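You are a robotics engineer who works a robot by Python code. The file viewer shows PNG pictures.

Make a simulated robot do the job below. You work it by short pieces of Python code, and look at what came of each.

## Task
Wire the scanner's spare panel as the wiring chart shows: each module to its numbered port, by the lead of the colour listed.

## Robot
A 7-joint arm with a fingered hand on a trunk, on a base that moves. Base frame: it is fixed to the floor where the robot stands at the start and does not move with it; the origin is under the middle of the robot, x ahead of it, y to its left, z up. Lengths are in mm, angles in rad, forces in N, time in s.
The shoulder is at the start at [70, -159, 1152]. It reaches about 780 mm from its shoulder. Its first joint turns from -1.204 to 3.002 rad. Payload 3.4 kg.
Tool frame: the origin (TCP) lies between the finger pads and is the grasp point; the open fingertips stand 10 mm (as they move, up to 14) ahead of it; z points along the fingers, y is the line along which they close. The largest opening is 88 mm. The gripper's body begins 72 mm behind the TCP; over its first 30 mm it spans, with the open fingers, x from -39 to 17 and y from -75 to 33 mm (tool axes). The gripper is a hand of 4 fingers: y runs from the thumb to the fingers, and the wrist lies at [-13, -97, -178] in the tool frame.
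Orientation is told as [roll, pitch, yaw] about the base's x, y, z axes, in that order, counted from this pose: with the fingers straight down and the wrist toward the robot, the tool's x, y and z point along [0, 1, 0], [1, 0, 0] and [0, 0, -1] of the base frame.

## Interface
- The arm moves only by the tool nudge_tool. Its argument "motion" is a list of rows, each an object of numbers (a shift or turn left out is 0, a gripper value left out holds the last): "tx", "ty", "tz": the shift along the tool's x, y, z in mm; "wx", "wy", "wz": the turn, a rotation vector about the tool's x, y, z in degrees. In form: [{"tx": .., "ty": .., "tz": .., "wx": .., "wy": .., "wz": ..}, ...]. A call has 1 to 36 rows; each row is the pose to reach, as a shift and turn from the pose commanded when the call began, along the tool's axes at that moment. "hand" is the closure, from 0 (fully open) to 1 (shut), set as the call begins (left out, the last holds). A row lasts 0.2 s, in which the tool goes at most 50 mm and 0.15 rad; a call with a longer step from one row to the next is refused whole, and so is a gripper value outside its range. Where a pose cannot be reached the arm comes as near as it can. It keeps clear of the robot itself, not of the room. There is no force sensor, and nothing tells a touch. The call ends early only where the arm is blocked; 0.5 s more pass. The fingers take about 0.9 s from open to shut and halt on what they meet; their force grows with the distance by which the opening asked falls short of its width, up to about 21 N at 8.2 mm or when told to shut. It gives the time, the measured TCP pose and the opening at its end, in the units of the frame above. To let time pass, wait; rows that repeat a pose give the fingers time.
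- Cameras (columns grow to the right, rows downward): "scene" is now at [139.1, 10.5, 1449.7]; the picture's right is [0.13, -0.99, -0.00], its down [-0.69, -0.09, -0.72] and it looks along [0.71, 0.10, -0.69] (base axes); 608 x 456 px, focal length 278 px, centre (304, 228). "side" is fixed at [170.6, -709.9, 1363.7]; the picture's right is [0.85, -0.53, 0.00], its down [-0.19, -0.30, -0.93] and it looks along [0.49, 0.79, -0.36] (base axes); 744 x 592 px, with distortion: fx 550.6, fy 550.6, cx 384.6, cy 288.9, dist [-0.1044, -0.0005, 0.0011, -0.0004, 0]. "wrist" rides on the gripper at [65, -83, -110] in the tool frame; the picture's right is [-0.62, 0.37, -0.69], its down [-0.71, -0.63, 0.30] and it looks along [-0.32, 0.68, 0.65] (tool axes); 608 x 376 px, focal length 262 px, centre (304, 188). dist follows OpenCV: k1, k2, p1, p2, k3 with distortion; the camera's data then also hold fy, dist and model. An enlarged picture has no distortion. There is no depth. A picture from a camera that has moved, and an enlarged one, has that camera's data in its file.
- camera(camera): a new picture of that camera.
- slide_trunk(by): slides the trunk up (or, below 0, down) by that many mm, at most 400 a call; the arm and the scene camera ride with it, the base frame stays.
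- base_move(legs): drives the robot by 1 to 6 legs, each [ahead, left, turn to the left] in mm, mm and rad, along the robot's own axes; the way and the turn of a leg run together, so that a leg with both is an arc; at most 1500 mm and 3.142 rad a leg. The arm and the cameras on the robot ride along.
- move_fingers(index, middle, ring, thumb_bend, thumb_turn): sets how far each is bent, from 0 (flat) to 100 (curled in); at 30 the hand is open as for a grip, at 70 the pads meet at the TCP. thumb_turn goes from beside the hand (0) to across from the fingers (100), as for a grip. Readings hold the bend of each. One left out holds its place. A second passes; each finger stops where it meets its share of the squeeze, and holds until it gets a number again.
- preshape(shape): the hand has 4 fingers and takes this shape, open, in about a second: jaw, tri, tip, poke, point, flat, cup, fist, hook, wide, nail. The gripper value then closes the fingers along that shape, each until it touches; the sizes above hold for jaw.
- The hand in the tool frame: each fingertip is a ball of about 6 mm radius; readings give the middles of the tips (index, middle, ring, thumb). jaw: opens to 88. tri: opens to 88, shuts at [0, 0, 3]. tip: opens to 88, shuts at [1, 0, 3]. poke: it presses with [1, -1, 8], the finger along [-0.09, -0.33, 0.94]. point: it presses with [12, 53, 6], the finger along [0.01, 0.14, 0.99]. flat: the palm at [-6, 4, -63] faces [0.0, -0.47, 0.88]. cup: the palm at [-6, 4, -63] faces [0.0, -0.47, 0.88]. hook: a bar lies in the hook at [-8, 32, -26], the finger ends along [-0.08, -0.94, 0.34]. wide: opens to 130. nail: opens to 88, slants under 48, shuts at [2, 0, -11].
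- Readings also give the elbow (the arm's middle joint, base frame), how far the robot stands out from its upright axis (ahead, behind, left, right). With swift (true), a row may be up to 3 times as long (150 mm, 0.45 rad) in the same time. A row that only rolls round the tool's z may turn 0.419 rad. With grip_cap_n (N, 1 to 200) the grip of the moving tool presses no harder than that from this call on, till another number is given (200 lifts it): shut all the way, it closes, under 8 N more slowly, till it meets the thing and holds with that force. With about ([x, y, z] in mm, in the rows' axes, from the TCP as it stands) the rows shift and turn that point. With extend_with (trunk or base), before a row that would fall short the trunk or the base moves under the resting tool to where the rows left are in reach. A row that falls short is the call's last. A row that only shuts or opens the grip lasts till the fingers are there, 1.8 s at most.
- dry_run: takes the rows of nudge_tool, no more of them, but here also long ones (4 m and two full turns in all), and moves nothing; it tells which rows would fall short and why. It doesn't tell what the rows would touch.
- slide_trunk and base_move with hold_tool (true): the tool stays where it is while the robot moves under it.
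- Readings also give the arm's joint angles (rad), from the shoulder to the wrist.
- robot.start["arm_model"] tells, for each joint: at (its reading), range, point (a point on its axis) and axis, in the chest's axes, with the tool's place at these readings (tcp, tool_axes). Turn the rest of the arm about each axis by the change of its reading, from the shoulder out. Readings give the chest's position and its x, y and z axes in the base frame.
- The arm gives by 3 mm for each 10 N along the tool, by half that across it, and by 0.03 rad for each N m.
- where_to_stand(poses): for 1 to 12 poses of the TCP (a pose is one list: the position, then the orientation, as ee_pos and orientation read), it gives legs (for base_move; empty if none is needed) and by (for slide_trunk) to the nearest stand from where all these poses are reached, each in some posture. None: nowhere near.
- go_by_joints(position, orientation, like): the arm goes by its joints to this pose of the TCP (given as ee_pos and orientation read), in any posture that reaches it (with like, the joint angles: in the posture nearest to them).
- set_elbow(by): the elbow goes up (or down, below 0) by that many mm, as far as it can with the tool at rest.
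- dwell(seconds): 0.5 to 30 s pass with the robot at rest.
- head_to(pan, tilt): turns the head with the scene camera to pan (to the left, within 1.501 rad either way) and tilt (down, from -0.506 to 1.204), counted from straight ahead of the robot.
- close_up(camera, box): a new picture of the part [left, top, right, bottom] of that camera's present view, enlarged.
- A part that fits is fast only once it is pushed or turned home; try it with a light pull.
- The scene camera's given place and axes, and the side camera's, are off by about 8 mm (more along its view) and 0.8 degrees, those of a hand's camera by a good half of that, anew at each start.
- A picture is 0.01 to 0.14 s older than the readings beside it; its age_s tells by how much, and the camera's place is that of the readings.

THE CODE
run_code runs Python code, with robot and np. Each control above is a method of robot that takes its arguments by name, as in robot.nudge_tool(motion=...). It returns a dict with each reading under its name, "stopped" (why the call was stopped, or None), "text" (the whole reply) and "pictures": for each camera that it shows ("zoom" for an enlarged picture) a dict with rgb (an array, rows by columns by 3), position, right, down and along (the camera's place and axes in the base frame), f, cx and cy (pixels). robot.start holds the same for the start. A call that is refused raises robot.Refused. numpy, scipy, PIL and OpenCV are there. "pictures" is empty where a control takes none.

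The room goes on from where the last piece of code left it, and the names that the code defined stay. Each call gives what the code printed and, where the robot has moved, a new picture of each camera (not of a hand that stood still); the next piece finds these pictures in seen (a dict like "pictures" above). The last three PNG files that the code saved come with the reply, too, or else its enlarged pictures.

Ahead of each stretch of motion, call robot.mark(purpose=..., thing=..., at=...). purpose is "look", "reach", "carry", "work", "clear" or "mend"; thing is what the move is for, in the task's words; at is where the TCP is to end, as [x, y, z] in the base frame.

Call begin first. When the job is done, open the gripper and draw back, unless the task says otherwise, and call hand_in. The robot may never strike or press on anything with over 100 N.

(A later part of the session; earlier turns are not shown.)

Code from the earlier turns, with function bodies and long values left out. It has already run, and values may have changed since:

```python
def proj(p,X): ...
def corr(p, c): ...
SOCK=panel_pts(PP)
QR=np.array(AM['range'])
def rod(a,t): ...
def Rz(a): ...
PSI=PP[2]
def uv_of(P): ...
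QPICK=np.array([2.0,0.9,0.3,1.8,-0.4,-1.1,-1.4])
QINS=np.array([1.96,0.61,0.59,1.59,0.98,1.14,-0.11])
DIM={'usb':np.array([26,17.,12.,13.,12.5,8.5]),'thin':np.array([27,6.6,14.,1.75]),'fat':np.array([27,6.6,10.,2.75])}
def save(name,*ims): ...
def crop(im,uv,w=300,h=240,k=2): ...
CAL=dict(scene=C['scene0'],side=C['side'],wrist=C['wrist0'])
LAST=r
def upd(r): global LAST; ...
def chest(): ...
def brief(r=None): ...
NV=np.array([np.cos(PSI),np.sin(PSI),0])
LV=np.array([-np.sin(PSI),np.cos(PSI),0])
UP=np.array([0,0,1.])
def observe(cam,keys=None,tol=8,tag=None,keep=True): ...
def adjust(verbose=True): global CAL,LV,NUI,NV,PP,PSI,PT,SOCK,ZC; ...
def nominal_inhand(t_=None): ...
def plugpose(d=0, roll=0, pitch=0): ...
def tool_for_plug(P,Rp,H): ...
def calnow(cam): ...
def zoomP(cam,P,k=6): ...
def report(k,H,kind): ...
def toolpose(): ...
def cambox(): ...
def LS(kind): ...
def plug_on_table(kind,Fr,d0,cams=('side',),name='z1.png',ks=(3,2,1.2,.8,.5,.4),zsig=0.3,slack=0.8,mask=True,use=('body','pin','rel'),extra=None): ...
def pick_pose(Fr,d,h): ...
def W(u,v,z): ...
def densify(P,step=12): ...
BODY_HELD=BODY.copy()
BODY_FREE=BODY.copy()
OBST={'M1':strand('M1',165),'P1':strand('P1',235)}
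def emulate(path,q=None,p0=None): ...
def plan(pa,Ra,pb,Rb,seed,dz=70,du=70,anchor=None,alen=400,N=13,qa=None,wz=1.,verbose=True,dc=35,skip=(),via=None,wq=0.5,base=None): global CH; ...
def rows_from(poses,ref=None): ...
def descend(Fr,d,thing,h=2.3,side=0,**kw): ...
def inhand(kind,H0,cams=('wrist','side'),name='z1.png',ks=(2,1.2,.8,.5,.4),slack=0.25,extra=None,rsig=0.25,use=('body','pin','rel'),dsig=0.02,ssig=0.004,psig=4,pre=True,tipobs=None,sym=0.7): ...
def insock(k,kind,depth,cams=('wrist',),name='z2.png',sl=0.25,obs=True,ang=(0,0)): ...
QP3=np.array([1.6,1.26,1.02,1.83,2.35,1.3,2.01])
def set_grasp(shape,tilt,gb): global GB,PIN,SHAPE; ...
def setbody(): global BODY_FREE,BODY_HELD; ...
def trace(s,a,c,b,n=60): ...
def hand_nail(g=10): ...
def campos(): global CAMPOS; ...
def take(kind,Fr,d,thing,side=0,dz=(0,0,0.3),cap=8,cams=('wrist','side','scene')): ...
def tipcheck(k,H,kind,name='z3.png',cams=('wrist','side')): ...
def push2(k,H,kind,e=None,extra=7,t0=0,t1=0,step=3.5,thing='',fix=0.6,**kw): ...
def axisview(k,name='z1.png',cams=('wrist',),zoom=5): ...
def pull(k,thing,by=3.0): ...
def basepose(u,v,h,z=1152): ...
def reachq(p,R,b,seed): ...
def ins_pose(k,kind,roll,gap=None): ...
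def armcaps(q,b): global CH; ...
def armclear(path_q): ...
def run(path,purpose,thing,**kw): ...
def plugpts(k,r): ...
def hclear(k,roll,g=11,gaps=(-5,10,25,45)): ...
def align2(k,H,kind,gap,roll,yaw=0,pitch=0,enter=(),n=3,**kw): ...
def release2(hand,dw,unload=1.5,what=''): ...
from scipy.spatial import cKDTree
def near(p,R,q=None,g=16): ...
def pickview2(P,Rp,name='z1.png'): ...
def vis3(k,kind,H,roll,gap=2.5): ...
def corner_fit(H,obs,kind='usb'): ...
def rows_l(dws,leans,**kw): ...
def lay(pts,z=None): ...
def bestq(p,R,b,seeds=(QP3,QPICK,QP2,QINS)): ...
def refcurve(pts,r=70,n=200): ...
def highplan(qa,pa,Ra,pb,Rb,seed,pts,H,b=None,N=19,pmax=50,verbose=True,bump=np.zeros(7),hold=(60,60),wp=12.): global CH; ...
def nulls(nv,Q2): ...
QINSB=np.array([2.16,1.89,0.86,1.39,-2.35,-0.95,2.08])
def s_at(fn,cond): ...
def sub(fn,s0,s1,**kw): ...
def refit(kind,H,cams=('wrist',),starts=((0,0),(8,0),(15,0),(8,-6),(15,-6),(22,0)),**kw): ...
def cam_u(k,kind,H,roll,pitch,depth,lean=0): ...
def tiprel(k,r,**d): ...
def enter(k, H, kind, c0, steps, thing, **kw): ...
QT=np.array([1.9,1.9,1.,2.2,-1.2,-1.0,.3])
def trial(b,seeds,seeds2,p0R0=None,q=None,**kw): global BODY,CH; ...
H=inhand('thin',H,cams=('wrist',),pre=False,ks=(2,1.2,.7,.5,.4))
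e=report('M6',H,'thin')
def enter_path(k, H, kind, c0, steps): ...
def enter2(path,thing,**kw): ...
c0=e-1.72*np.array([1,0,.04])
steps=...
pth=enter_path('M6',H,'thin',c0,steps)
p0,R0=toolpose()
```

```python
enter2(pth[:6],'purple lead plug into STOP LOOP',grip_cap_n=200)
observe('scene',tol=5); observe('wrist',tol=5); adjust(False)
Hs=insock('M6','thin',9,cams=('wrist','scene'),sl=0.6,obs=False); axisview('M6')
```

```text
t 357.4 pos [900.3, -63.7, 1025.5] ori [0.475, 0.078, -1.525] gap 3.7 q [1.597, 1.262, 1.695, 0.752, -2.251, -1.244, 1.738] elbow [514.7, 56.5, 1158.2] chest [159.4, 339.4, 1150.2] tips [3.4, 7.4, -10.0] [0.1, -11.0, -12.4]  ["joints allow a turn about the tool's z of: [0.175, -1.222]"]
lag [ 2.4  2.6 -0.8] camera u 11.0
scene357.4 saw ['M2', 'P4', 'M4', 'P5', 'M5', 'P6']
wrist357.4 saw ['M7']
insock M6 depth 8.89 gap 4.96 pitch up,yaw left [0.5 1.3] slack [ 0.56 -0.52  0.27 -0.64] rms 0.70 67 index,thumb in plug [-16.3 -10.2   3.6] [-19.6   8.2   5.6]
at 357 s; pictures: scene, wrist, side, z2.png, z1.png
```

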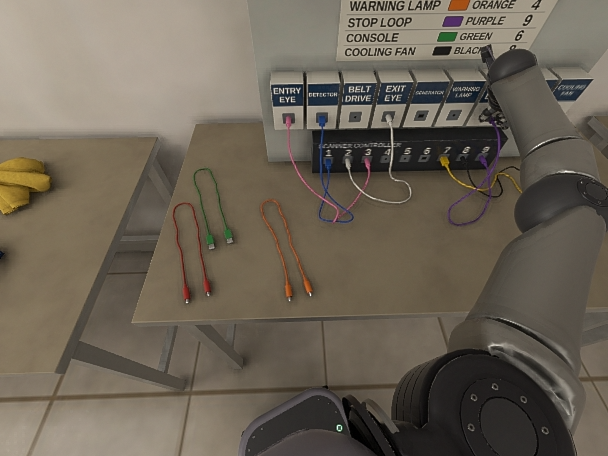

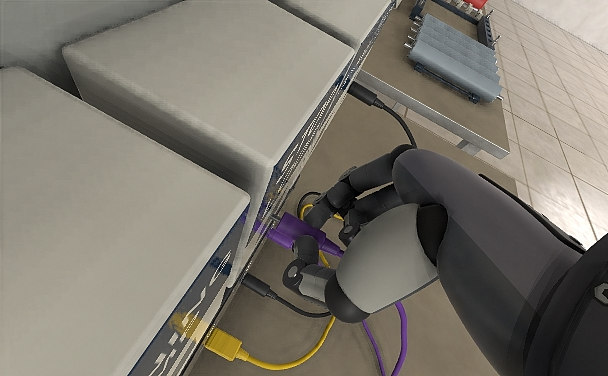

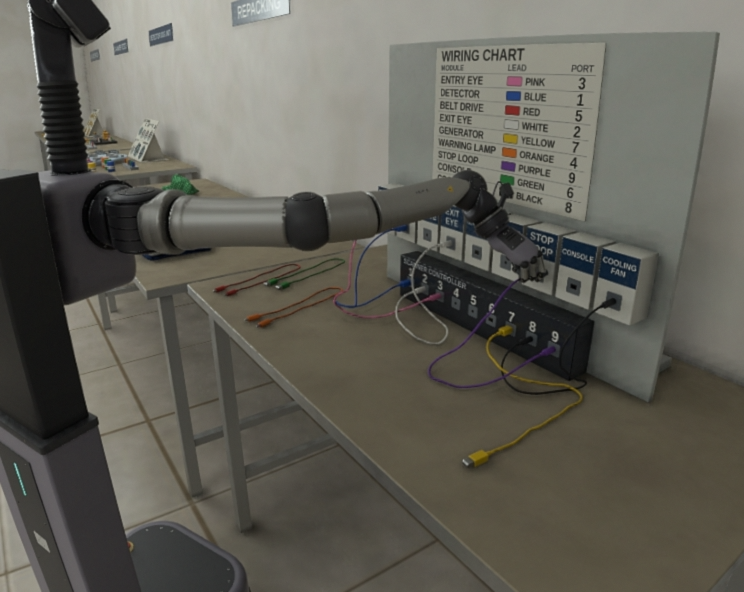

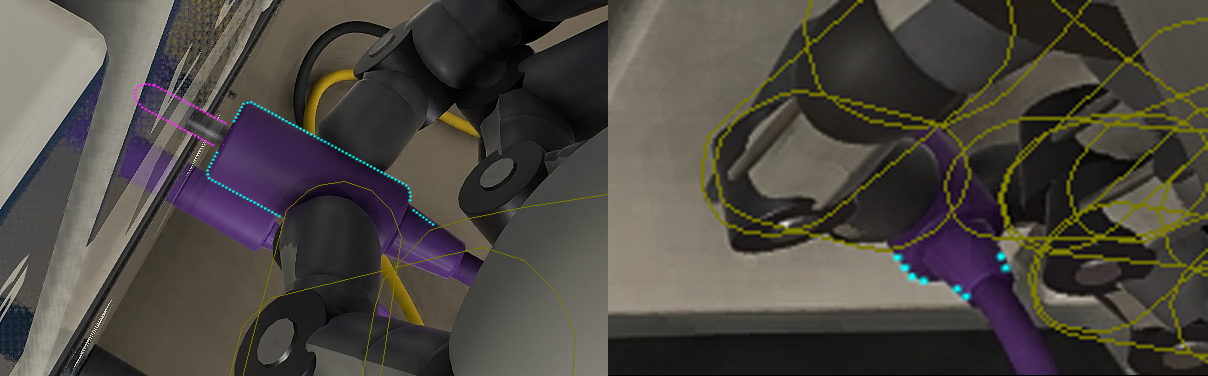

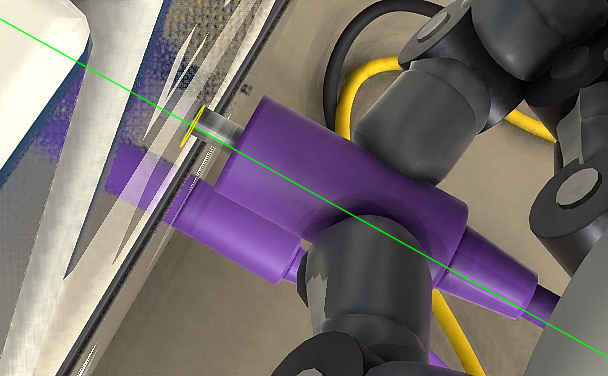

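```python
robot.mark(purpose='work',thing='purple lead plug into STOP LOOP',at=(toolpose()[0]+NV*5).tolist())
rows_l([[3,1.5,-0.2],[6,2.8,-0.4],[9,4.0,-0.5],[11,4.6,-0.5]],[0.4,0.8,1.2,1.5],grip_cap_n=200)
axisview('M6')
```

```text
t 358.5 pos [907.5, -63.3, 1023.9] ori [0.495, 0.077, -1.531] gap 4.4 q [1.595, 1.227, 1.689, 0.7, -2.253, -1.213, 1.747] elbow [518.3, 63.4, 1156.3] chest [157.9, 337.3, 1150.4] tips [3.3, 6.2, -11.2] [0.4, -11.2, -12.3]  ["joints allow a turn about the tool's z of: [0.175, -1.047]"]
went [ 8.88  2.1  -0.55] lag [ 4.6  5.1 -0.7] camera u 16.9
at 359 s; pictures: scene, wrist, side, z1.png
```

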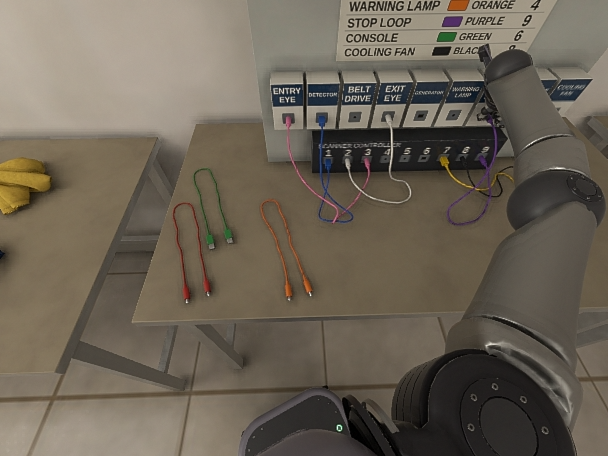

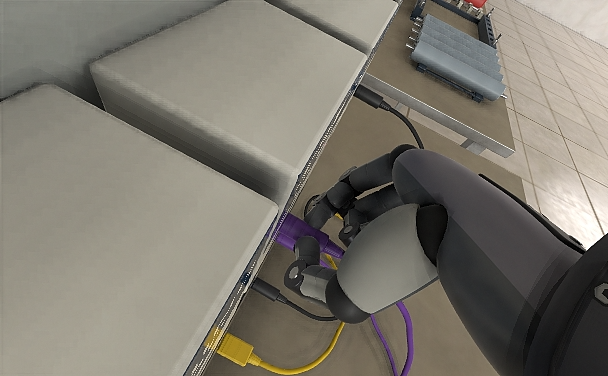

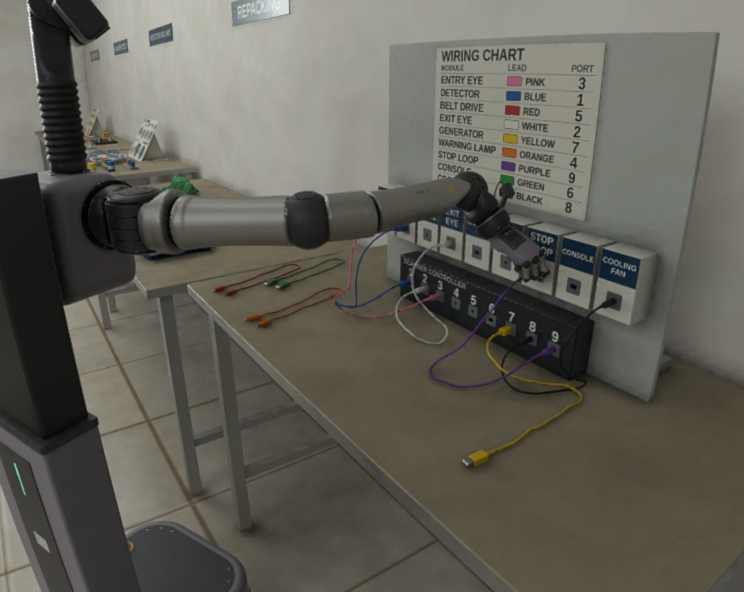

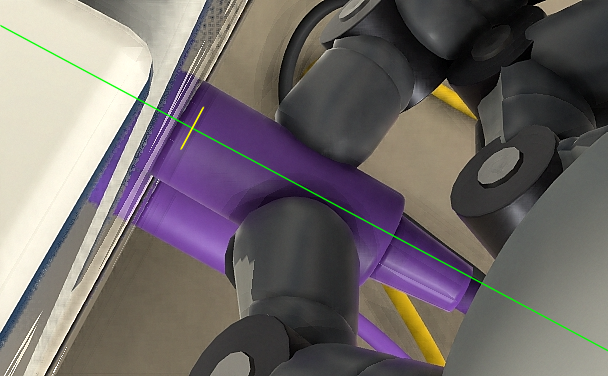

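```python
push2.lag=push2.lag*[1,1.35,1]
pull('M6','purple lead plug in STOP LOOP',by=4)
```

```text
t 359.5 pos [906.7, -62.1, 1023.0] ori [0.497, 0.076, -1.524] gap 3.8 q [1.597, 1.262, 1.684, 0.754, -2.251, -1.22, 1.758] elbow [510.2, 56.1, 1152.9] chest [160.1, 338.3, 1151.2] tips [3.3, 6.2, -11.2] [1.0, -11.0, -10.8]  ["joints allow a turn about the tool's z of: [0.175, -1.047]"]
went [-2.59 -0.1  -0.88] lag [-1.4  2.2  0.7] camera u 13.6
at 359 s; pictures: scene, wrist, side, z2.png
```

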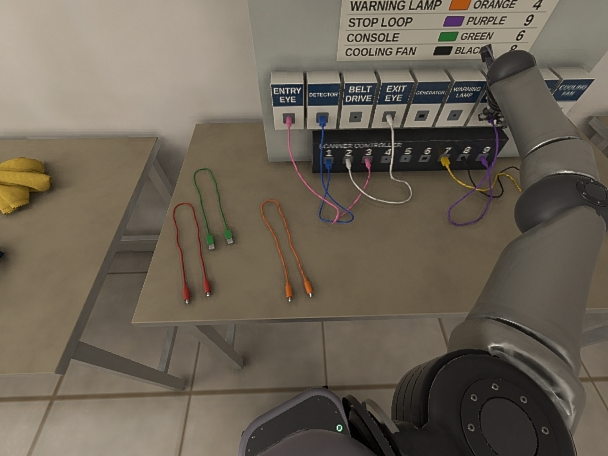

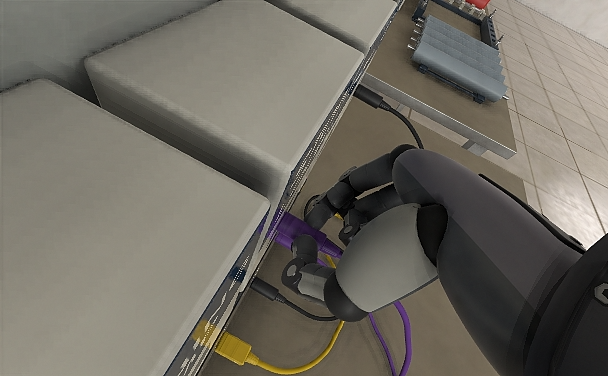

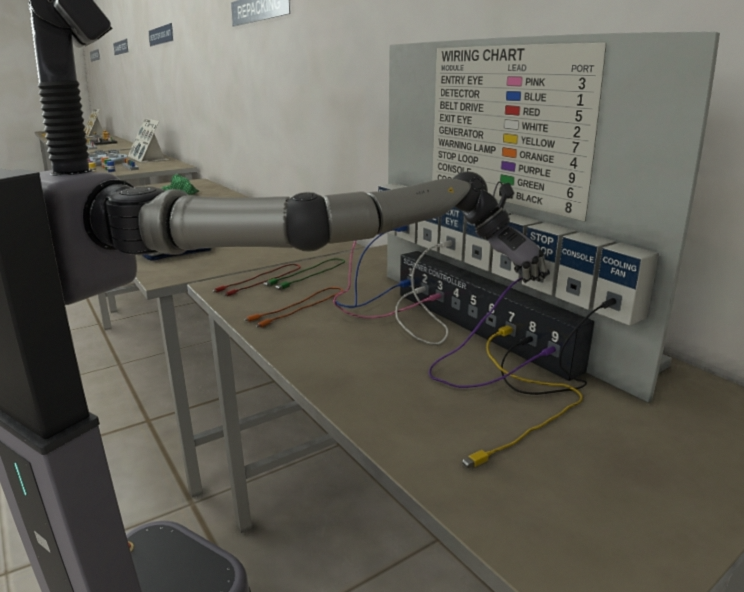

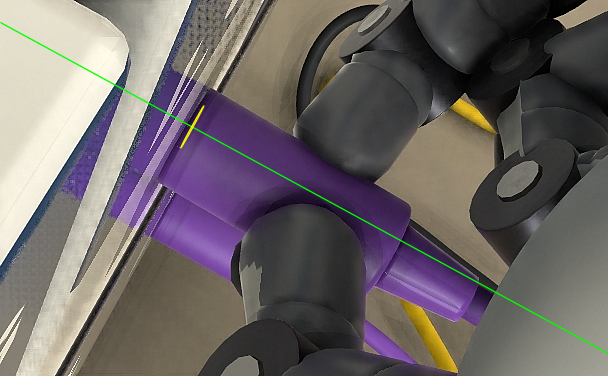

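```python
release2(0.74,(-45,-1.0,30),unload=1.2,what='purple lead plug in STOP LOOP')
OBST['plugs']=np.r_[OBST['plugs'],plugpts('M6',6)]
observe('wrist',tol=5); observe('scene',tol=5); adjust(False)
ims=[]
for c_,P in (('side',SOCK['M7']),('side',SOCK['P6']),('wrist',SOCK['M7']),('side',W(-312,-323,ZC))):
    v=zoomP(c_,P,6); ims.append(np.clip(crop(v['rgb'],proj(v,P),110,110,4)*1.7,0,255).astype(np.uint8))
save('z1.png',*ims)
```

```text
t 361.1 pos [859.8, -64.4, 1054.5] ori [0.496, 0.076, -1.519] gap 23.4 q [1.672, 1.48, 1.682, 1.119, -2.278, -1.375, 1.82] elbow [468.1, 14.9, 1160.2] chest [160.7, 339.5, 1151.1] tips [1.0, 18.1, -10.7] [0.9, -18.6, -10.5]  ["joints allow a turn about the tool's z of: [0.524, -1.222]"]
   err [-0.48  2.71  1.24] [-0.07 -0.05  0.2 ]
wrist361.1 saw ['M5', 'P7', 'M7']
scene361.1 saw ['M2', 'P4', 'M4', 'P5', 'M5', 'P6']
at 361 s; pictures: scene, wrist, side, z1.png
```

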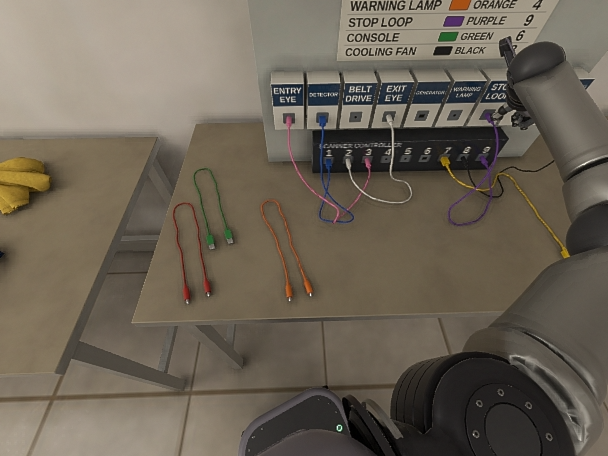

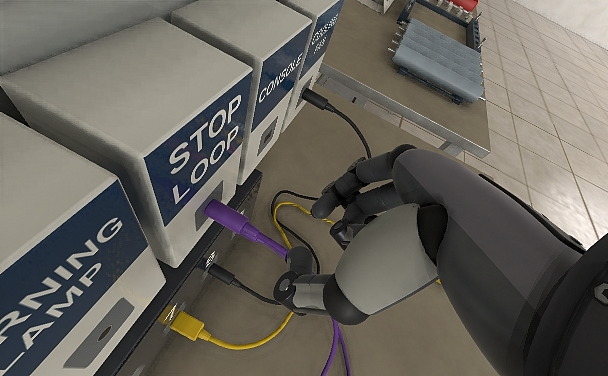

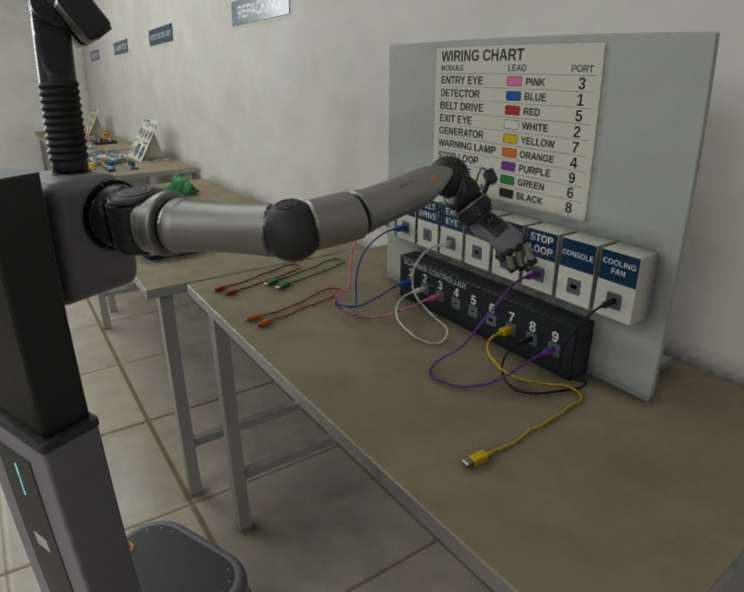

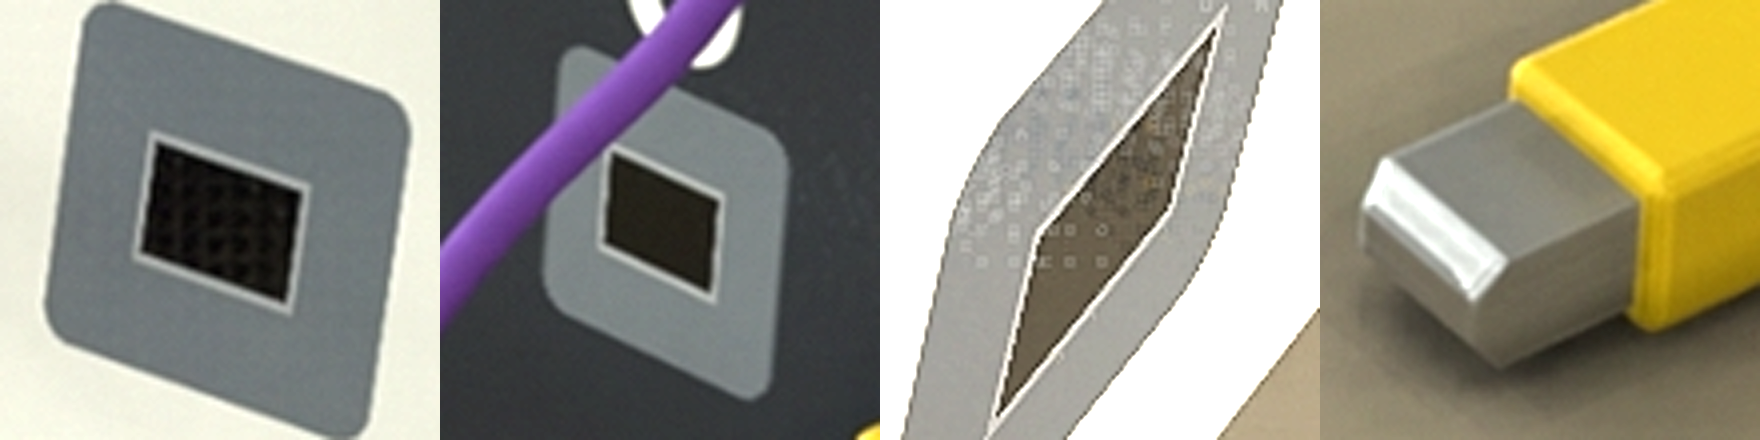

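```python
set_grasp('tip',37,19)
def anyq(p,R,b,seeds=(QPICK,QT,QINS,QINSB,QP3)):
    r=[reachq(p,R,b,s_) for s_ in seeds]; return max(r,key=lambda x:x[0])
for bb in ((-730,288,0.42),(-642,268,0.42),(-680,150,0.42),(-660,100,0.2),(-700,200,0.1),(-625,46,0.42)):
    b=basepose(*bb); print('BASE',bb,'M7 %.2f/%.1f'%(lambda m,q:(m,q[3]))(*reachq(*ins_pose('M7','usb',0),b,QINSB)),'P6 %.2f/%.1f'%(lambda m,q:(m,q[3]))(*reachq(*ins_pose('P6','usb',0),b,QINS)))
    for d_ in (95,125,150):
        print('  d',d_,['%d: %.2f/%.1f'%(v,*(lambda m,q:(m,q[3]))(*anyq(*pick_pose(W(-320,v,ZC),PSI+np.radians(d_),2),b,(QPICK,QT)))) for v in (200,280,360,440)])
set_grasp('nail',35,19)
```

```text
BASE (-730, 288, 0.42) M7 0.47/0.5 P6 0.96/1.2
  d 95 ['200: 0.19/2.3', '280: 0.10/2.4', '360: 0.10/2.4', '440: 0.19/2.3']
  d 125 ['200: 0.49/2.0', '280: 0.39/2.1', '360: 0.37/2.1', '440: 0.43/2.1']
  d 150 ['200: 0.75/1.8', '280: 0.66/1.9', '360: 0.66/1.9', '440: 0.73/1.8']
BASE (-642, 268, 0.42) M7 0.52/1.3 P6 0.72/1.7
  d 95 ['200: -1.00/2.5', '280: -1.00/2.5', '360: -1.00/2.5', '440: -1.00/2.5']
  d 125 ['200: 0.18/2.3', '280: 0.09/2.4', '360: 0.08/2.4', '440: 0.18/2.3']
  d 150 ['200: 0.38/2.1', '280: 0.31/2.2', '360: 0.33/2.2', '440: 0.42/2.1']
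BASE (-680, 150, 0.42) M7 0.44/1.5 P6 0.82/1.6
  d 95 ['200: -1.00/2.5', '280: -1.00/2.5', '360: 0.19/2.3', '440: 0.43/2.1']
  d 125 ['200: 0.19/2.3', '280: 0.23/2.3', '360: 0.36/2.2', '440: 0.56/2.0']
  d 150 ['200: 0.45/2.1', '280: 0.50/2.0', '360: 0.63/1.9', '440: 0.84/1.7']
BASE (-660, 100, 0.2) M7 0.53/1.6 P6 0.81/1.5
  d 95 ['200: -1.00/2.5', '280: 0.20/2.3', '360: 0.43/2.1', '440: 0.43/1.8']
  d 125 ['200: 0.26/2.3', '280: 0.37/2.1', '360: 0.57/1.9', '440: 0.49/1.7']
  d 150 ['200: 0.53/2.0', '280: 0.65/1.9', '360: 0.76/1.7', '440: 0.34/1.4']
BASE (-700, 200, 0.1) M7 0.74/1.1 P6 0.93/1.2
  d 95 ['200: 0.12/2.4', '280: 0.17/2.3', '360: 0.31/2.2', '440: 0.52/2.0']
  d 125 ['200: 0.42/2.1', '280: 0.44/2.1', '360: 0.54/2.0', '440: 0.65/1.8']
  d 150 ['200: 0.71/1.8', '280: 0.74/1.8', '360: 0.85/1.7', '440: 0.67/1.5']
BASE (-625, 46, 0.42) M7 0.35/1.9 P6 0.71/1.8
  d 95 ['200: -1.00/2.5', '280: 0.16/2.3', '360: 0.43/2.1', '440: 0.43/1.8']
  d 125 ['200: 0.10/2.4', '280: 0.26/2.3', '360: 0.49/2.0', '440: 0.57/1.7']
  d 150 ['200: 0.34/2.2', '280: 0.50/2.0', '360: 0.73/1.8', '440: 0.54/1.5']
at 361 s; pictures: none, as the robot has not moved
```

```python
s=corr(robot.close_up(camera='side',box=[385,245,625,436])['pictures']['zoom'],CAL['side'])
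c=corr(robot.close_up(camera='scene',box=[370,95,570,245])['pictures']['zoom'],calnow('scene'))
save('z1.png',np.clip(s['rgb']*1.5,0,255).astype(np.uint8)); save('z2.png',np.clip(c['rgb']*1.5,0,255).astype(np.uint8))
```

```text
at 361 s; pictures: z1.png, z2.png
```

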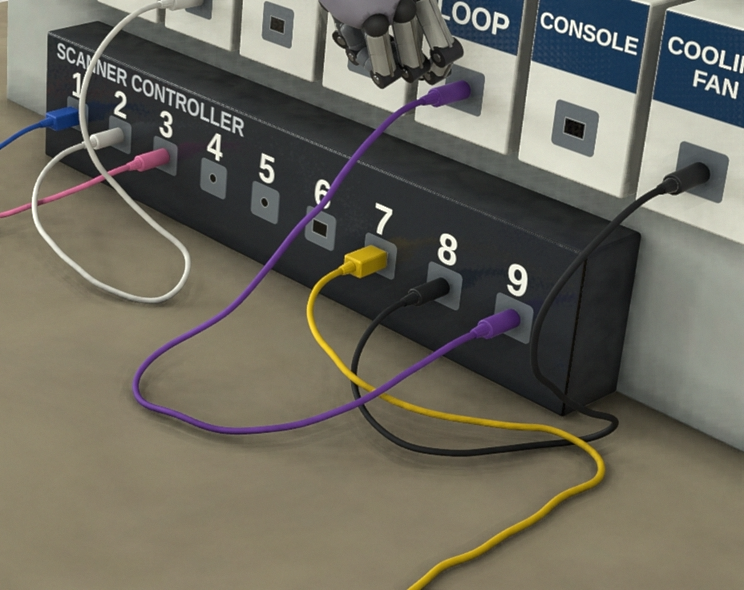

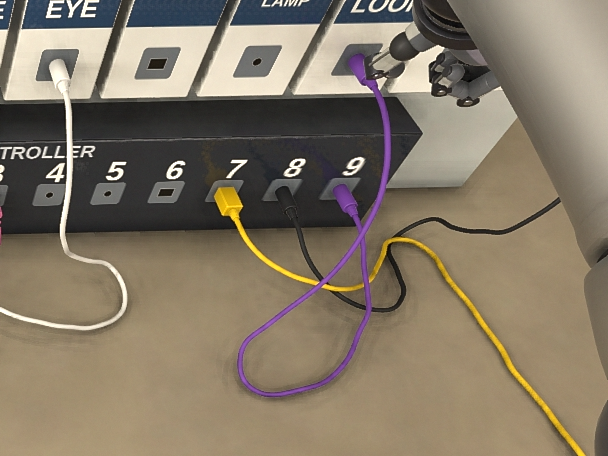

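```python
OBST['purple']=densify(trace(s,[(420,101),(385,122),(355,160),(325,203),(290,245),(255,287),(222,318),(180,340),(148,363),(135,390),(145,405),(185,420),(230,432),(290,427),(345,408),(395,382),(440,352),(475,333)],c,[(377,90),(386,120),(387,170),(375,210),(355,248),(322,285),(280,315),(250,338),(240,360),(247,385),(272,396),(310,388),(342,368),(362,330),(370,300),(365,260),(360,230),(355,215)]),8)
OBST['yellow']=np.r_[densify(trace(s,[(343,270),(320,287),(309,310),(320,345),(350,378),(400,403),(460,420),(530,427),(570,438),(598,460),(600,480),(565,497),(530,523),(480,550),(440,568),(412,589)],c,[(236,215),(246,242),(272,268),(310,283),(345,289),(370,280),(382,258),(388,243),(405,240),(430,252),(450,280),(480,320),(503,352),(515,375),(550,415),(583,455)]),8),OBST['yellow'][-10:]]
set_grasp('tip',40,20)
print('P6 now',hclear('P6',0))
up=OBST['purple'][:len(OBST['purple'])//2]
for nm,f in (('straight down',0),('apex right',-0.5),('apex left',0.5)):
    OBST['test']=np.array([W(uv_of(P)[0],-80+f*(1031-P[2]),P[2]) for P in up]); print(nm,hclear('P6',0).get('test'))
OBST.pop('test'); set_grasp('nail',35,19)
for r_ in (0,20,30,45,60,75,90): print('P4',r_,hclear('P4',r_))
```

```text
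[(-39, -159, 1031), (-79, -158, 1014), (-107, -157, 986), (-125, -149, 959), (-140, -133, 925), (-144, -112, 897), (-163, -85, 870), (-194, -92, 853), (-194, -133, 855), (-175, -169, 858), (-146, -191, 864), (-114, -207, 878), (-68, -211, 891)]
[(-33, -107, 898), (-76, -121, 888), (-99, -156, 881), (-99, -197, 873), (-81, -229, 867), (-53, -253, 860), (-27, -279, 857), (-39, -314, 850), (-93, -317, 850), (-143, -319, 850), (-189, -319, 850), (-223, -329, 855)]
P6 now {'plugs': (20, -5, (2, 26, -22)), 'white': (21, -5, (69, -92, -119)), 'yellow': (25, -5, (2, 26, -22))}
straight down (-6, 45, (-25, 15, -78))
apex right (22, 45, (3, 15, -78))
apex left (-20, 25, (-12, -12, -92))
P4 0 {'pink': (17, -5, (1, -30, -17)), 'plugs': (12, -5, (1, -30, -17)), 'white': (-24, 10, (-12, -38, -108))}
P4 20 {'pink': (25, -5, (1, -30, -17)), 'plugs': (3, -5, (69, -92, -119)), 'white': (-39, -5, (-13, -62, -130))}
P4 30 {'plugs': (5, -5, (69, -92, -119)), 'white': (-24, -5, (-13, -62, -130))}
P4 45 {'white': (-9, 45, (1, 33, -26))}
P4 60 {'white': (-6, 45, (-8, 1, -27))}
P4 75 {'white': (-8, 45, (-8, 1, -27))}
P4 90 {'white': (-10, -5, (-25, 15, -78))}
at 361 s; pictures: none, as the robot has not moved
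```

```python
print([tuple(int(x) for x in (*uv_of(P),P[2])) for P in OBST['white'][::3]])
set_grasp('nail',35,19); Hd=hand_nail(11); tw=cKDTree(OBST['white']); b=basepose(-642,268,0.42)
def pose_at(k,kind,roll,gap,dv=0,dz=0,yaw=0,H=None):
    Rp=plugpose(np.radians(yaw),np.radians(roll)); return tool_for_plug(SOCK[k]-NV*gap+LV*dv+UP*dz-Rp[:,0]*LS(kind),Rp,H or nominal_inhand(np.radians(28)))
for roll in (40,50,60,70,80):
    o=[]
    for gap,dv,dz in ((-9.4,0,0),(2,0,0),(18,-10,5),(35,-30,15),(60,-50,30)):
        p2,R2=pose_at('P4','fat',roll,gap,dv,dz); d_=tw.query(p2+Hd[:,:3]@R2.T)[0]-Hd[:,3]-2.5; i=d_.argmin(); o.append((int(d_[i]),tuple(int(x) for x in Hd[i,:3])))
    p2,R2=pose_at('P4','fat',roll,-9.4); cb=(cambox()-toolpose()[0])@toolpose()[1]; X=p2+cb@R2.T
    print(roll,o,'cam',uv_of(X.mean(0)).round(),X[:,2].mean().round(),max(uv_of(x)[0] for x in X).round(),['%.2f'%reachq(p2,R2,bb,s_)[0] for bb in (b,chest()) for s_ in (QINS,QINSB)])
```

```text
[(0, 164, 897), (-33, 161, 898), (-65, 156, 896), (-87, 146, 885), (-103, 130, 878), (-117, 110, 872), (-118, 87, 859), (-123, 63, 859), (-126, 39, 860), (-115, 22, 852), (-101, 2, 851), (-85, -6, 856), (-68, 2, 871), (-72, 19, 885), (-80, 36, 897), (-88, 52, 911), (-102, 60, 929), (-98, 78, 945), (-100, 80, 969), (-94, 83, 991), (-82, 82, 1010), (-65, 82, 1024), (-56, 83, 1030), (-46, 81, 1031), (-19, 80, 1031)]
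40 [(0, (-13, -62, -130)), (1, (-13, -62, -130)), (0, (-23, 22, -30)), (15, (1, 18, -12)), (32, (1, -30, -17))] cam [-7. 42.] 1060.0 11.0 ['0.85', '0.47', '1.06', '0.86']
50 [(8, (-25, 20, -51)), (-1, (-24, 21, -40)), (-3, (-23, 22, -30)), (11, (0, 25, -14)), (37, (2, 11, -10))] cam [-7. 14.] 1055.0 11.0 ['0.91', '0.62', '0.98', '0.98']
60 [(4, (-25, 20, -51)), (-3, (-24, 21, -40)), (-5, (-23, 22, -30)), (7, (0, 25, -14)), (34, (0, 25, -14))] cam [ -7. -12.] 1046.0 11.0 ['0.97', '0.81', '0.80', '0.88']
70 [(0, (-26, 20, -62)), (-5, (-25, 20, -51)), (-5, (-23, 22, -30)), (3, (0, 25, -14)), (30, (0, 25, -14))] cam [ -7. -37.] 1032.0 11.0 ['0.74', '0.97', '0.65', '0.74']
80 [(-3, (-26, 20, -62)), (-4, (-25, 20, -51)), (-4, (-8, 24, -38)), (0, (0, 25, -14)), (27, (0, 25, -14))] cam [ -7. -58.] 1015.0 11.0 ['0.34', '0.99', '0.53', '0.53']
at 361 s; pictures: none, as the robot has not moved
```

```python
set_grasp('nail',35,20); setbody(); HAND=hand_nail(16)
Fr,d=plug_on_table('fat',W(-365,283,ZC),PSI+np.radians(197),cams=('side','scene'),ks=(4,3,2,1.2,.8,.5,.4))
p0,R0=toolpose(); qa=np.array(LAST['joint angles']); b=chest(); p1,R1=pick_pose(Fr,d,26); p4,R4=pose_at('P4','fat',45,22,-14,8)
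for sd in (QPICK,[1.8,1.4,.8,1.6,-.3,-1.1,-1.]):
    BODY=BODY_FREE; pth=plan(p0,R0,p1,R1,np.array(sd),verbose=1,dz=85,dc=45); q3=plan.em[-1]; E=plan.em; print('   margins',np.minimum(E-QR[:,0],QR[:,1]-E).min(0).round(2)); armclear(E); P=armcaps(q3,b); print('elbow',uv_of(P[3]).round(),P[3,2].round())
for s2 in (QINS,QINSB):
    BODY=BODY_HELD; plan(p1,R1,p4,R4,np.array(s2),qa=q3,verbose=1,via=[(0.45,W(-300,70,975),.7),(0.8,W(-140,-5,950),1.)],dc=20); E=plan.em; print('        margins',np.minimum(E-QR[:,0],QR[:,1]-E).min(0).round(2))
```

```text
plug [523.23 355.27 855.26] uv [-368.  281.] deg 201.0 scale 0.009 slack [-0.52  0.11] sd [0.18 0.49 0.23 0.  ] rms 0.62 155
rows 35 cost 203.0 q end [ 1.35  1.15  1.4   1.73 -0.83 -1.28 -0.93] emulated [ 1.34  1.15  1.4   1.73 -0.83 -1.28 -0.93] min margin 0.43 min clear z 24 u 36 lead -5
   0 [ -68. -165.] 1055.0 dir [ 0.99  0.07 -0.13] clear z 207 u 36 lead 36 
   5 [-201. -182.] 1046.0 dir [ 0.82  0.55 -0.18] clear z 185 u 161 lead 106 
   10 [-154.  -82.] 1005.0 dir [ 0.39  0.8  -0.46] clear z 153 u 111 lead 42 
   15 [-109.   45.] 964.0 dir [-0.05  0.74 -0.67] clear z 116 u 64 lead 17 
   20 [-102.  196.] 929.0 dir [-0.38  0.74 -0.55] clear z 81 u 68 lead 27 
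   25 [-234.  204.] 972.0 dir [-0.78  0.56 -0.26] clear z 126 u 171 lead 61 
   30 [-324.  267.] 952.0 dir [-0.99 -0.06 -0.09] clear z 105 u 174 lead 101 
   34 [-354.  286.] 871.0 dir [-0.93 -0.36  0.  ] clear z 24 u 167 lead 34 
   margins [1.17 0.74 0.79 0.59 0.62 0.43 1.23]
arm clear of leads [126. 187. 182. 142. 140.  75.  62.  62. 115. 139. 106.  40.] min 35 of panel min 109
elbow [-380.    5.] 1115.0
rows 32 cost 161.4 q end [ 1.33  1.15  1.42  1.73 -0.83 -1.28 -0.92] emulated [ 1.33  1.15  1.42  1.73 -0.83 -1.28 -0.93] min margin 0.60 min clear z 24 u 39 lead -6
   0 [ -68. -166.] 1057.0 dir [ 0.99  0.09 -0.12] clear z 209 u 39 lead 37 
   5 [-161. -169.] 1046.0 dir [ 0.74  0.62 -0.27] clear z 199 u 140 lead 73 
   10 [-125.  -30.] 984.0 dir [ 0.21  0.81 -0.55] clear z 136 u 86 lead 89 
   15 [-104.  139.] 941.0 dir [-0.29  0.66 -0.69] clear z 93 u 62 lead 32 
   20 [-190.  178.] 956.0 dir [-0.61  0.73 -0.32] clear z 108 u 130 lead 44 
   25 [-298.  245.] 957.0 dir [-0.97  0.22 -0.11] clear z 109 u 180 lead 76 
   30 [-352.  285.] 879.0 dir [-0.94 -0.33 -0.  ] clear z 32 u 168 lead 39 
   31 [-354.  286.] 871.0 dir [-0.93 -0.36 -0.  ] clear z 24 u 167 lead 34 
   margins [1.23 0.67 0.83 0.6  0.61 0.64 1.24]
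arm clear of leads [126. 183. 161. 141.  84.  65.  71. 110. 130.  92.  40.] min 35 of panel min 108
elbow [-380.    5.] 1114.0
rows 30 cost 15.4 q end [ 1.31  1.4   1.63  1.27  1.55  0.98 -0.95] emulated [ 1.32  1.4   1.63  1.27  1.55  0.98 -0.95] min margin 0.29 min clear z 29 u 16 lead 4
   0 [-354.  285.] 877.0 dir [-0.94 -0.34  0.  ] clear z 29 u 167 lead 35 
   5 [-339.  243.] 951.0 dir [-0.98  0.15  0.13] clear z 93 u 198 lead 83 
   10 [-310.  160.] 967.0 dir [-0.66  0.7   0.27] clear z 103 u 254 lead 96 
   15 [-265.   75.] 965.0 dir [-0.02  0.95  0.32] clear z 107 u 233 lead 129 
   20 [-193.   20.] 956.0 dir [0.61 0.74 0.28] clear z 97 u 171 lead 94 
   25 [-117.   14.] 933.0 dir [0.95 0.32 0.05] clear z 70 u 86 lead 39 
   29 [-48.  46.] 901.0 dir [ 0.99  0.15 -0.09] clear z 33 u 16 lead 4 
        margins [1.6  0.29 0.94 0.37 1.32 0.73 1.64]
rows 28 cost 13.1 q end [ 1.32  1.4   1.62  1.27 -1.59 -0.98  2.19] emulated [ 1.33  1.4   1.62  1.27 -1.59 -0.98  2.19] min margin 0.60 min clear z 33 u 16 lead 4
   0 [-352.  283.] 882.0 dir [-0.94 -0.33  0.  ] clear z 34 u 167 lead 40 
   4 [-336.  226.] 967.0 dir [-0.99  0.12  0.07] clear z 115 u 179 lead 96 
   8 [-318.  159.] 974.0 dir [-0.79  0.6   0.08] clear z 117 u 199 lead 87 
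   12 [-292.   95.] 972.0 dir [-0.38  0.93  0.02] clear z 110 u 214 lead 105 
   16 [-246.   44.] 967.0 dir [ 0.16  0.99 -0.06] clear z 105 u 191 lead 102 
   20 [-180.   11.] 957.0 dir [ 0.65  0.76 -0.07] clear z 93 u 154 lead 84 
   24 [-92.  27.] 922.0 dir [ 0.94  0.32 -0.06] clear z 55 u 61 lead 19 
   27 [-48.  46.] 901.0 dir [ 0.99  0.15 -0.09] clear z 33 u 16 lead 4 
        margins [1.43 0.61 0.92 0.6  1.27 0.66 0.81]
at 361 s; pictures: z1.png
```

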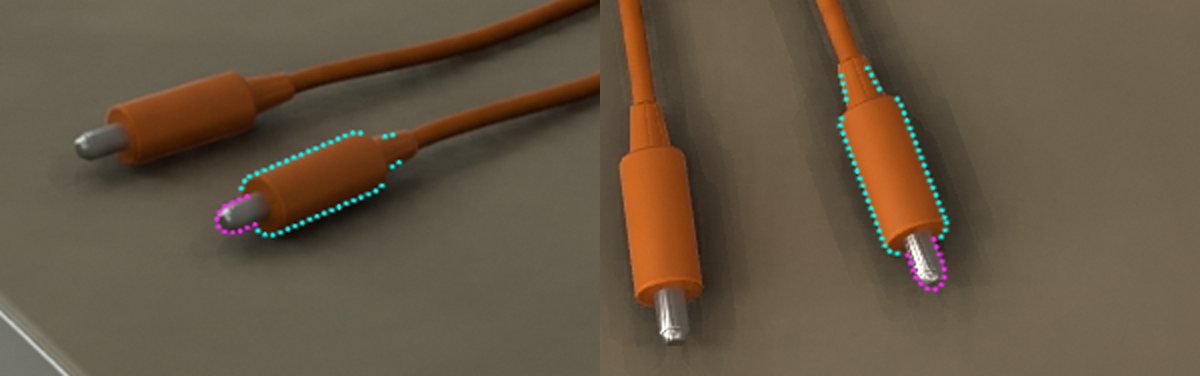

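```python
BODY=BODY_FREE; QLOW=np.array([1.33,1.15,1.42,1.73,-0.83,-1.28,-0.92])
path=plan(p0,R0,p1,R1,QLOW,verbose=1,dz=85,dc=40,via=[(0.5,W(-250,60,1000),.5)]); E=plan.em; print('   margins',np.minimum(E-QR[:,0],QR[:,1]-E).min(0).round(2),plan.clear[2].round()); armclear(E)
d_=robot.dry_run(motion=rows_from(path[:36],(p0,R0))); print(d_['text'][:40])
```

```text
rows 28 cost 11.1 q end [ 1.43  1.14  1.29  1.73 -0.79 -1.25 -0.95] emulated [ 1.44  1.14  1.29  1.73 -0.79 -1.25 -0.96] min margin 0.58 min clear z 24 u 34 lead 33
   0 [ -64. -158.] 1055.0 dir [ 0.99  0.09 -0.13] clear z 208 u 34 lead 33 
   4 [-123. -111.] 1056.0 dir [ 0.8   0.54 -0.26] clear z 206 u 105 lead 51 
   8 [-175.  -38.] 1039.0 dir [ 0.37  0.89 -0.28] clear z 185 u 138 lead 100 
   12 [-225.   41.] 1020.0 dir [-0.18  0.96 -0.2 ] clear z 163 u 161 lead 91 
   16 [-267.  121.] 1008.0 dir [-0.66  0.75 -0.08] clear z 152 u 187 lead 109 
   20 [-305.  200.] 993.0 dir [-0.95  0.31 -0.  ] clear z 142 u 174 lead 91 
   24 [-342.  271.] 930.0 dir [-0.98 -0.22  0.01] clear z 81 u 166 lead 76 
   27 [-354.  286.] 871.0 dir [-0.93 -0.36  0.  ] clear z 24 u 167 lead 34 
   margins [1.21 0.73 0.84 0.64 0.61 0.58 1.22] [ 33.  36.  41.  45.  51.  60.  68.  82. 100. 121. 118. 102.  91.  88.  95. 107. 109. 104. 100.  95.  91.  94. 100. 104.  76.  51.  39.  34.]
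arm clear of leads [126. 157. 176. 187. 186. 161. 143. 141.  79.  35.] min 35 of panel min 142
every row is in reach
fingertips at the
at 361 s; pictures: scene, wrist, side
```

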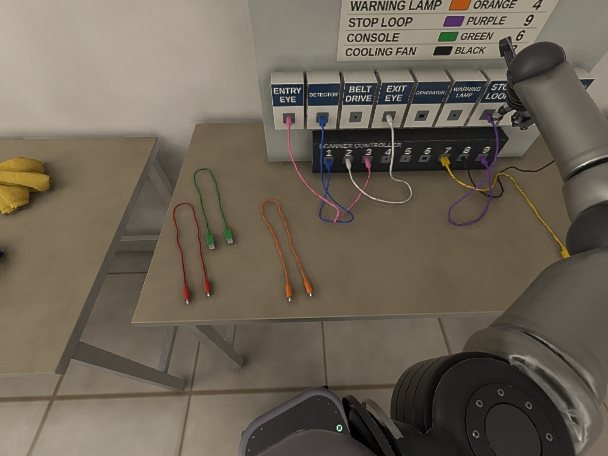

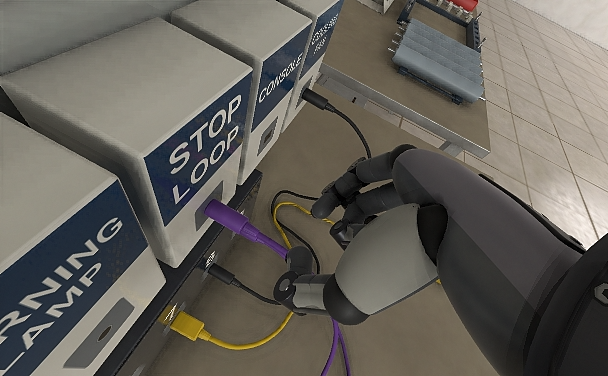

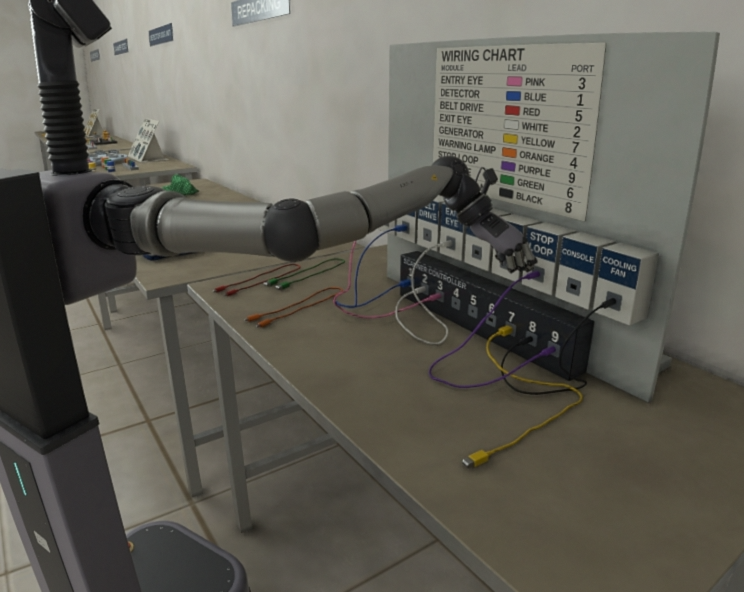

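```python
run(path,'reach','orange lead plug',hand=0.81)
Fr,d=plug_on_table('fat',Fr,d,cams=('wrist','side'))
print(near(*pick_pose(Fr,d,1.5)))
```

```text
t 367.3 pos [539.1, 360.8, 869.8] ori [0.611, 0.006, 1.936] gap 16.4 q [1.414, 1.133, 1.312, 1.719, -0.796, -1.26, -0.949] elbow [533.2, 85.8, 1121.2] chest [159.4, 340.9, 1150.8] tips [1.2, 14.2, -10.6] [2.1, -14.3, -10.9]  ["joints allow a turn about the tool's z of: [4.887, -2.094]"]
   err [ 1.78  0.13 -1.59] [-0.32 -0.12 -0.05]
plug [524.28 354.38 855.16] uv [-367.  280.] deg 200.9 scale 0.007 slack [-1.38 -0.13] sd [0.11 0.14 0.27 0.  ] rms 0.52 129
{'pink': (19, (-13, -62, -130, 45)), 'blue': (27, (-13, -62, -130, 45)), 'arm': 18}
at 367 s; pictures: scene, wrist, side, z1.png
```

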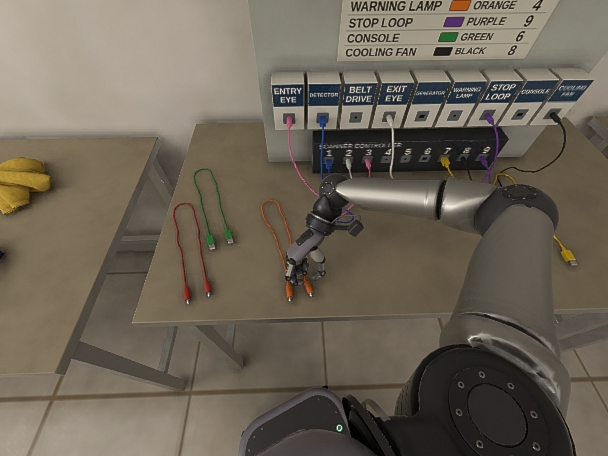

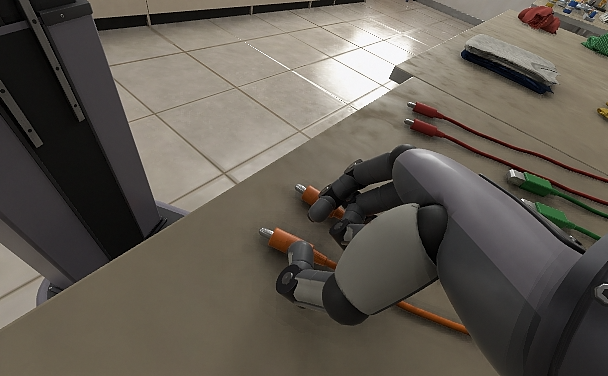

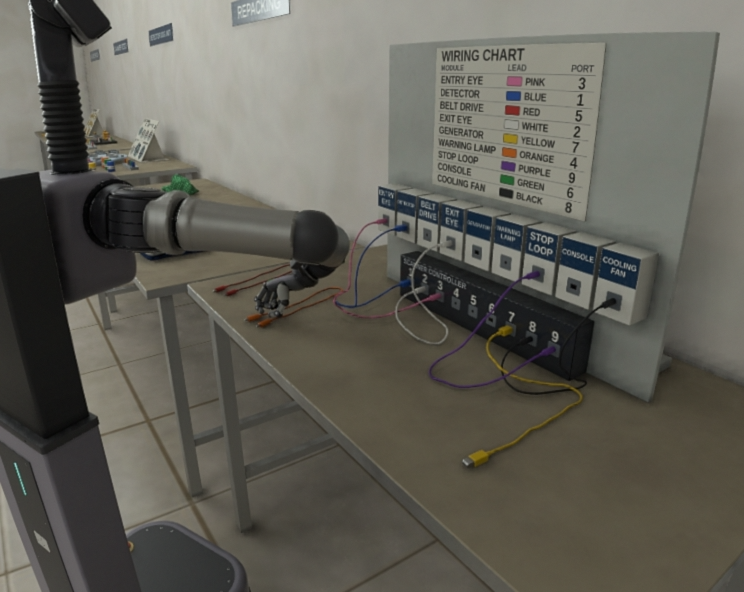

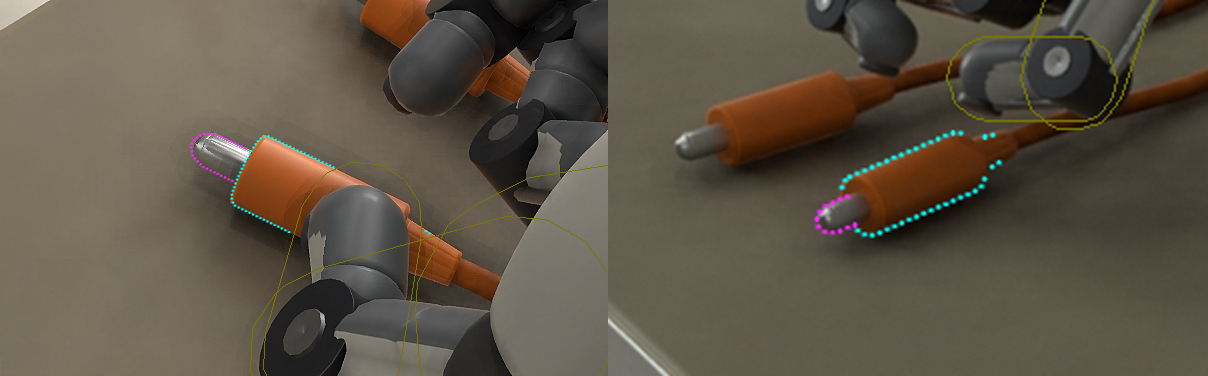

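```python
descend(Fr,d,'orange lead plug',h=1.3,side=-0.8)
m=pickview2(Fr,Rz(d)); print(m)
if abs(m[1])<2.5 and m[2]<3.0:
    H=take('fat',Fr,d,'orange lead plug',side=0,dz=(-0.3,-0.3,0),cap=8)
```

```text
t 368.5 pos [538.9, 360.6, 847.8] ori [0.608, 0.0, 1.936] gap 16.4 q [1.377, 1.114, 1.293, 1.686, -0.796, -1.225, -1.0] elbow [532.1, 92.1, 1113.8] chest [159.4, 341.0, 1150.8] tips [1.2, 14.2, -10.6] [2.1, -14.3, -10.9]  ["joints allow a turn about the tool's z of: [4.887, -2.094]"]
   err [0.24 1.57 1.32] [ 0.06 -0.15 -0.02]
   cam err [-1.64  0.3   1.52]
index,thumb in plug [-18.7 -14.2   2.3] [-18.1  14.3   2.9]
[-18.44    0.02    2.604]
t 370.0 pos [538.9, 360.5, 847.7] ori [0.608, 0.0, 1.936] gap 7.4 q [1.377, 1.114, 1.293, 1.686, -0.796, -1.225, -1.0] elbow [532.1, 92.1, 1113.8] chest [159.4, 341.0, 1150.8] tips [2.7, 8.8, -11.3] [1.6, -12.1, -11.8]  ["joints allow a turn about the tool's z of: [4.887, -2.094]"]
   err [ 1.88  1.17 -0.3 ] [-0.17 -0.02  0.03]
inhand [17.03 -3.29  1.57] roll,pitch,yaw [ 0.1 -3.3  3.2] index,thumb in plug [-19.6 -11.    3.4] [-19.6   9.9   3.2] slack [ 0.12 -0.4  -1.08 -0.29] sd [0.09 0.12 0.16] [0.6 0.2 0.2] rms 0.78 215 dims [26.13  5.9   9.43  2.67]
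at 370 s; pictures: scene, wrist, side, z1.png, z3.png
```

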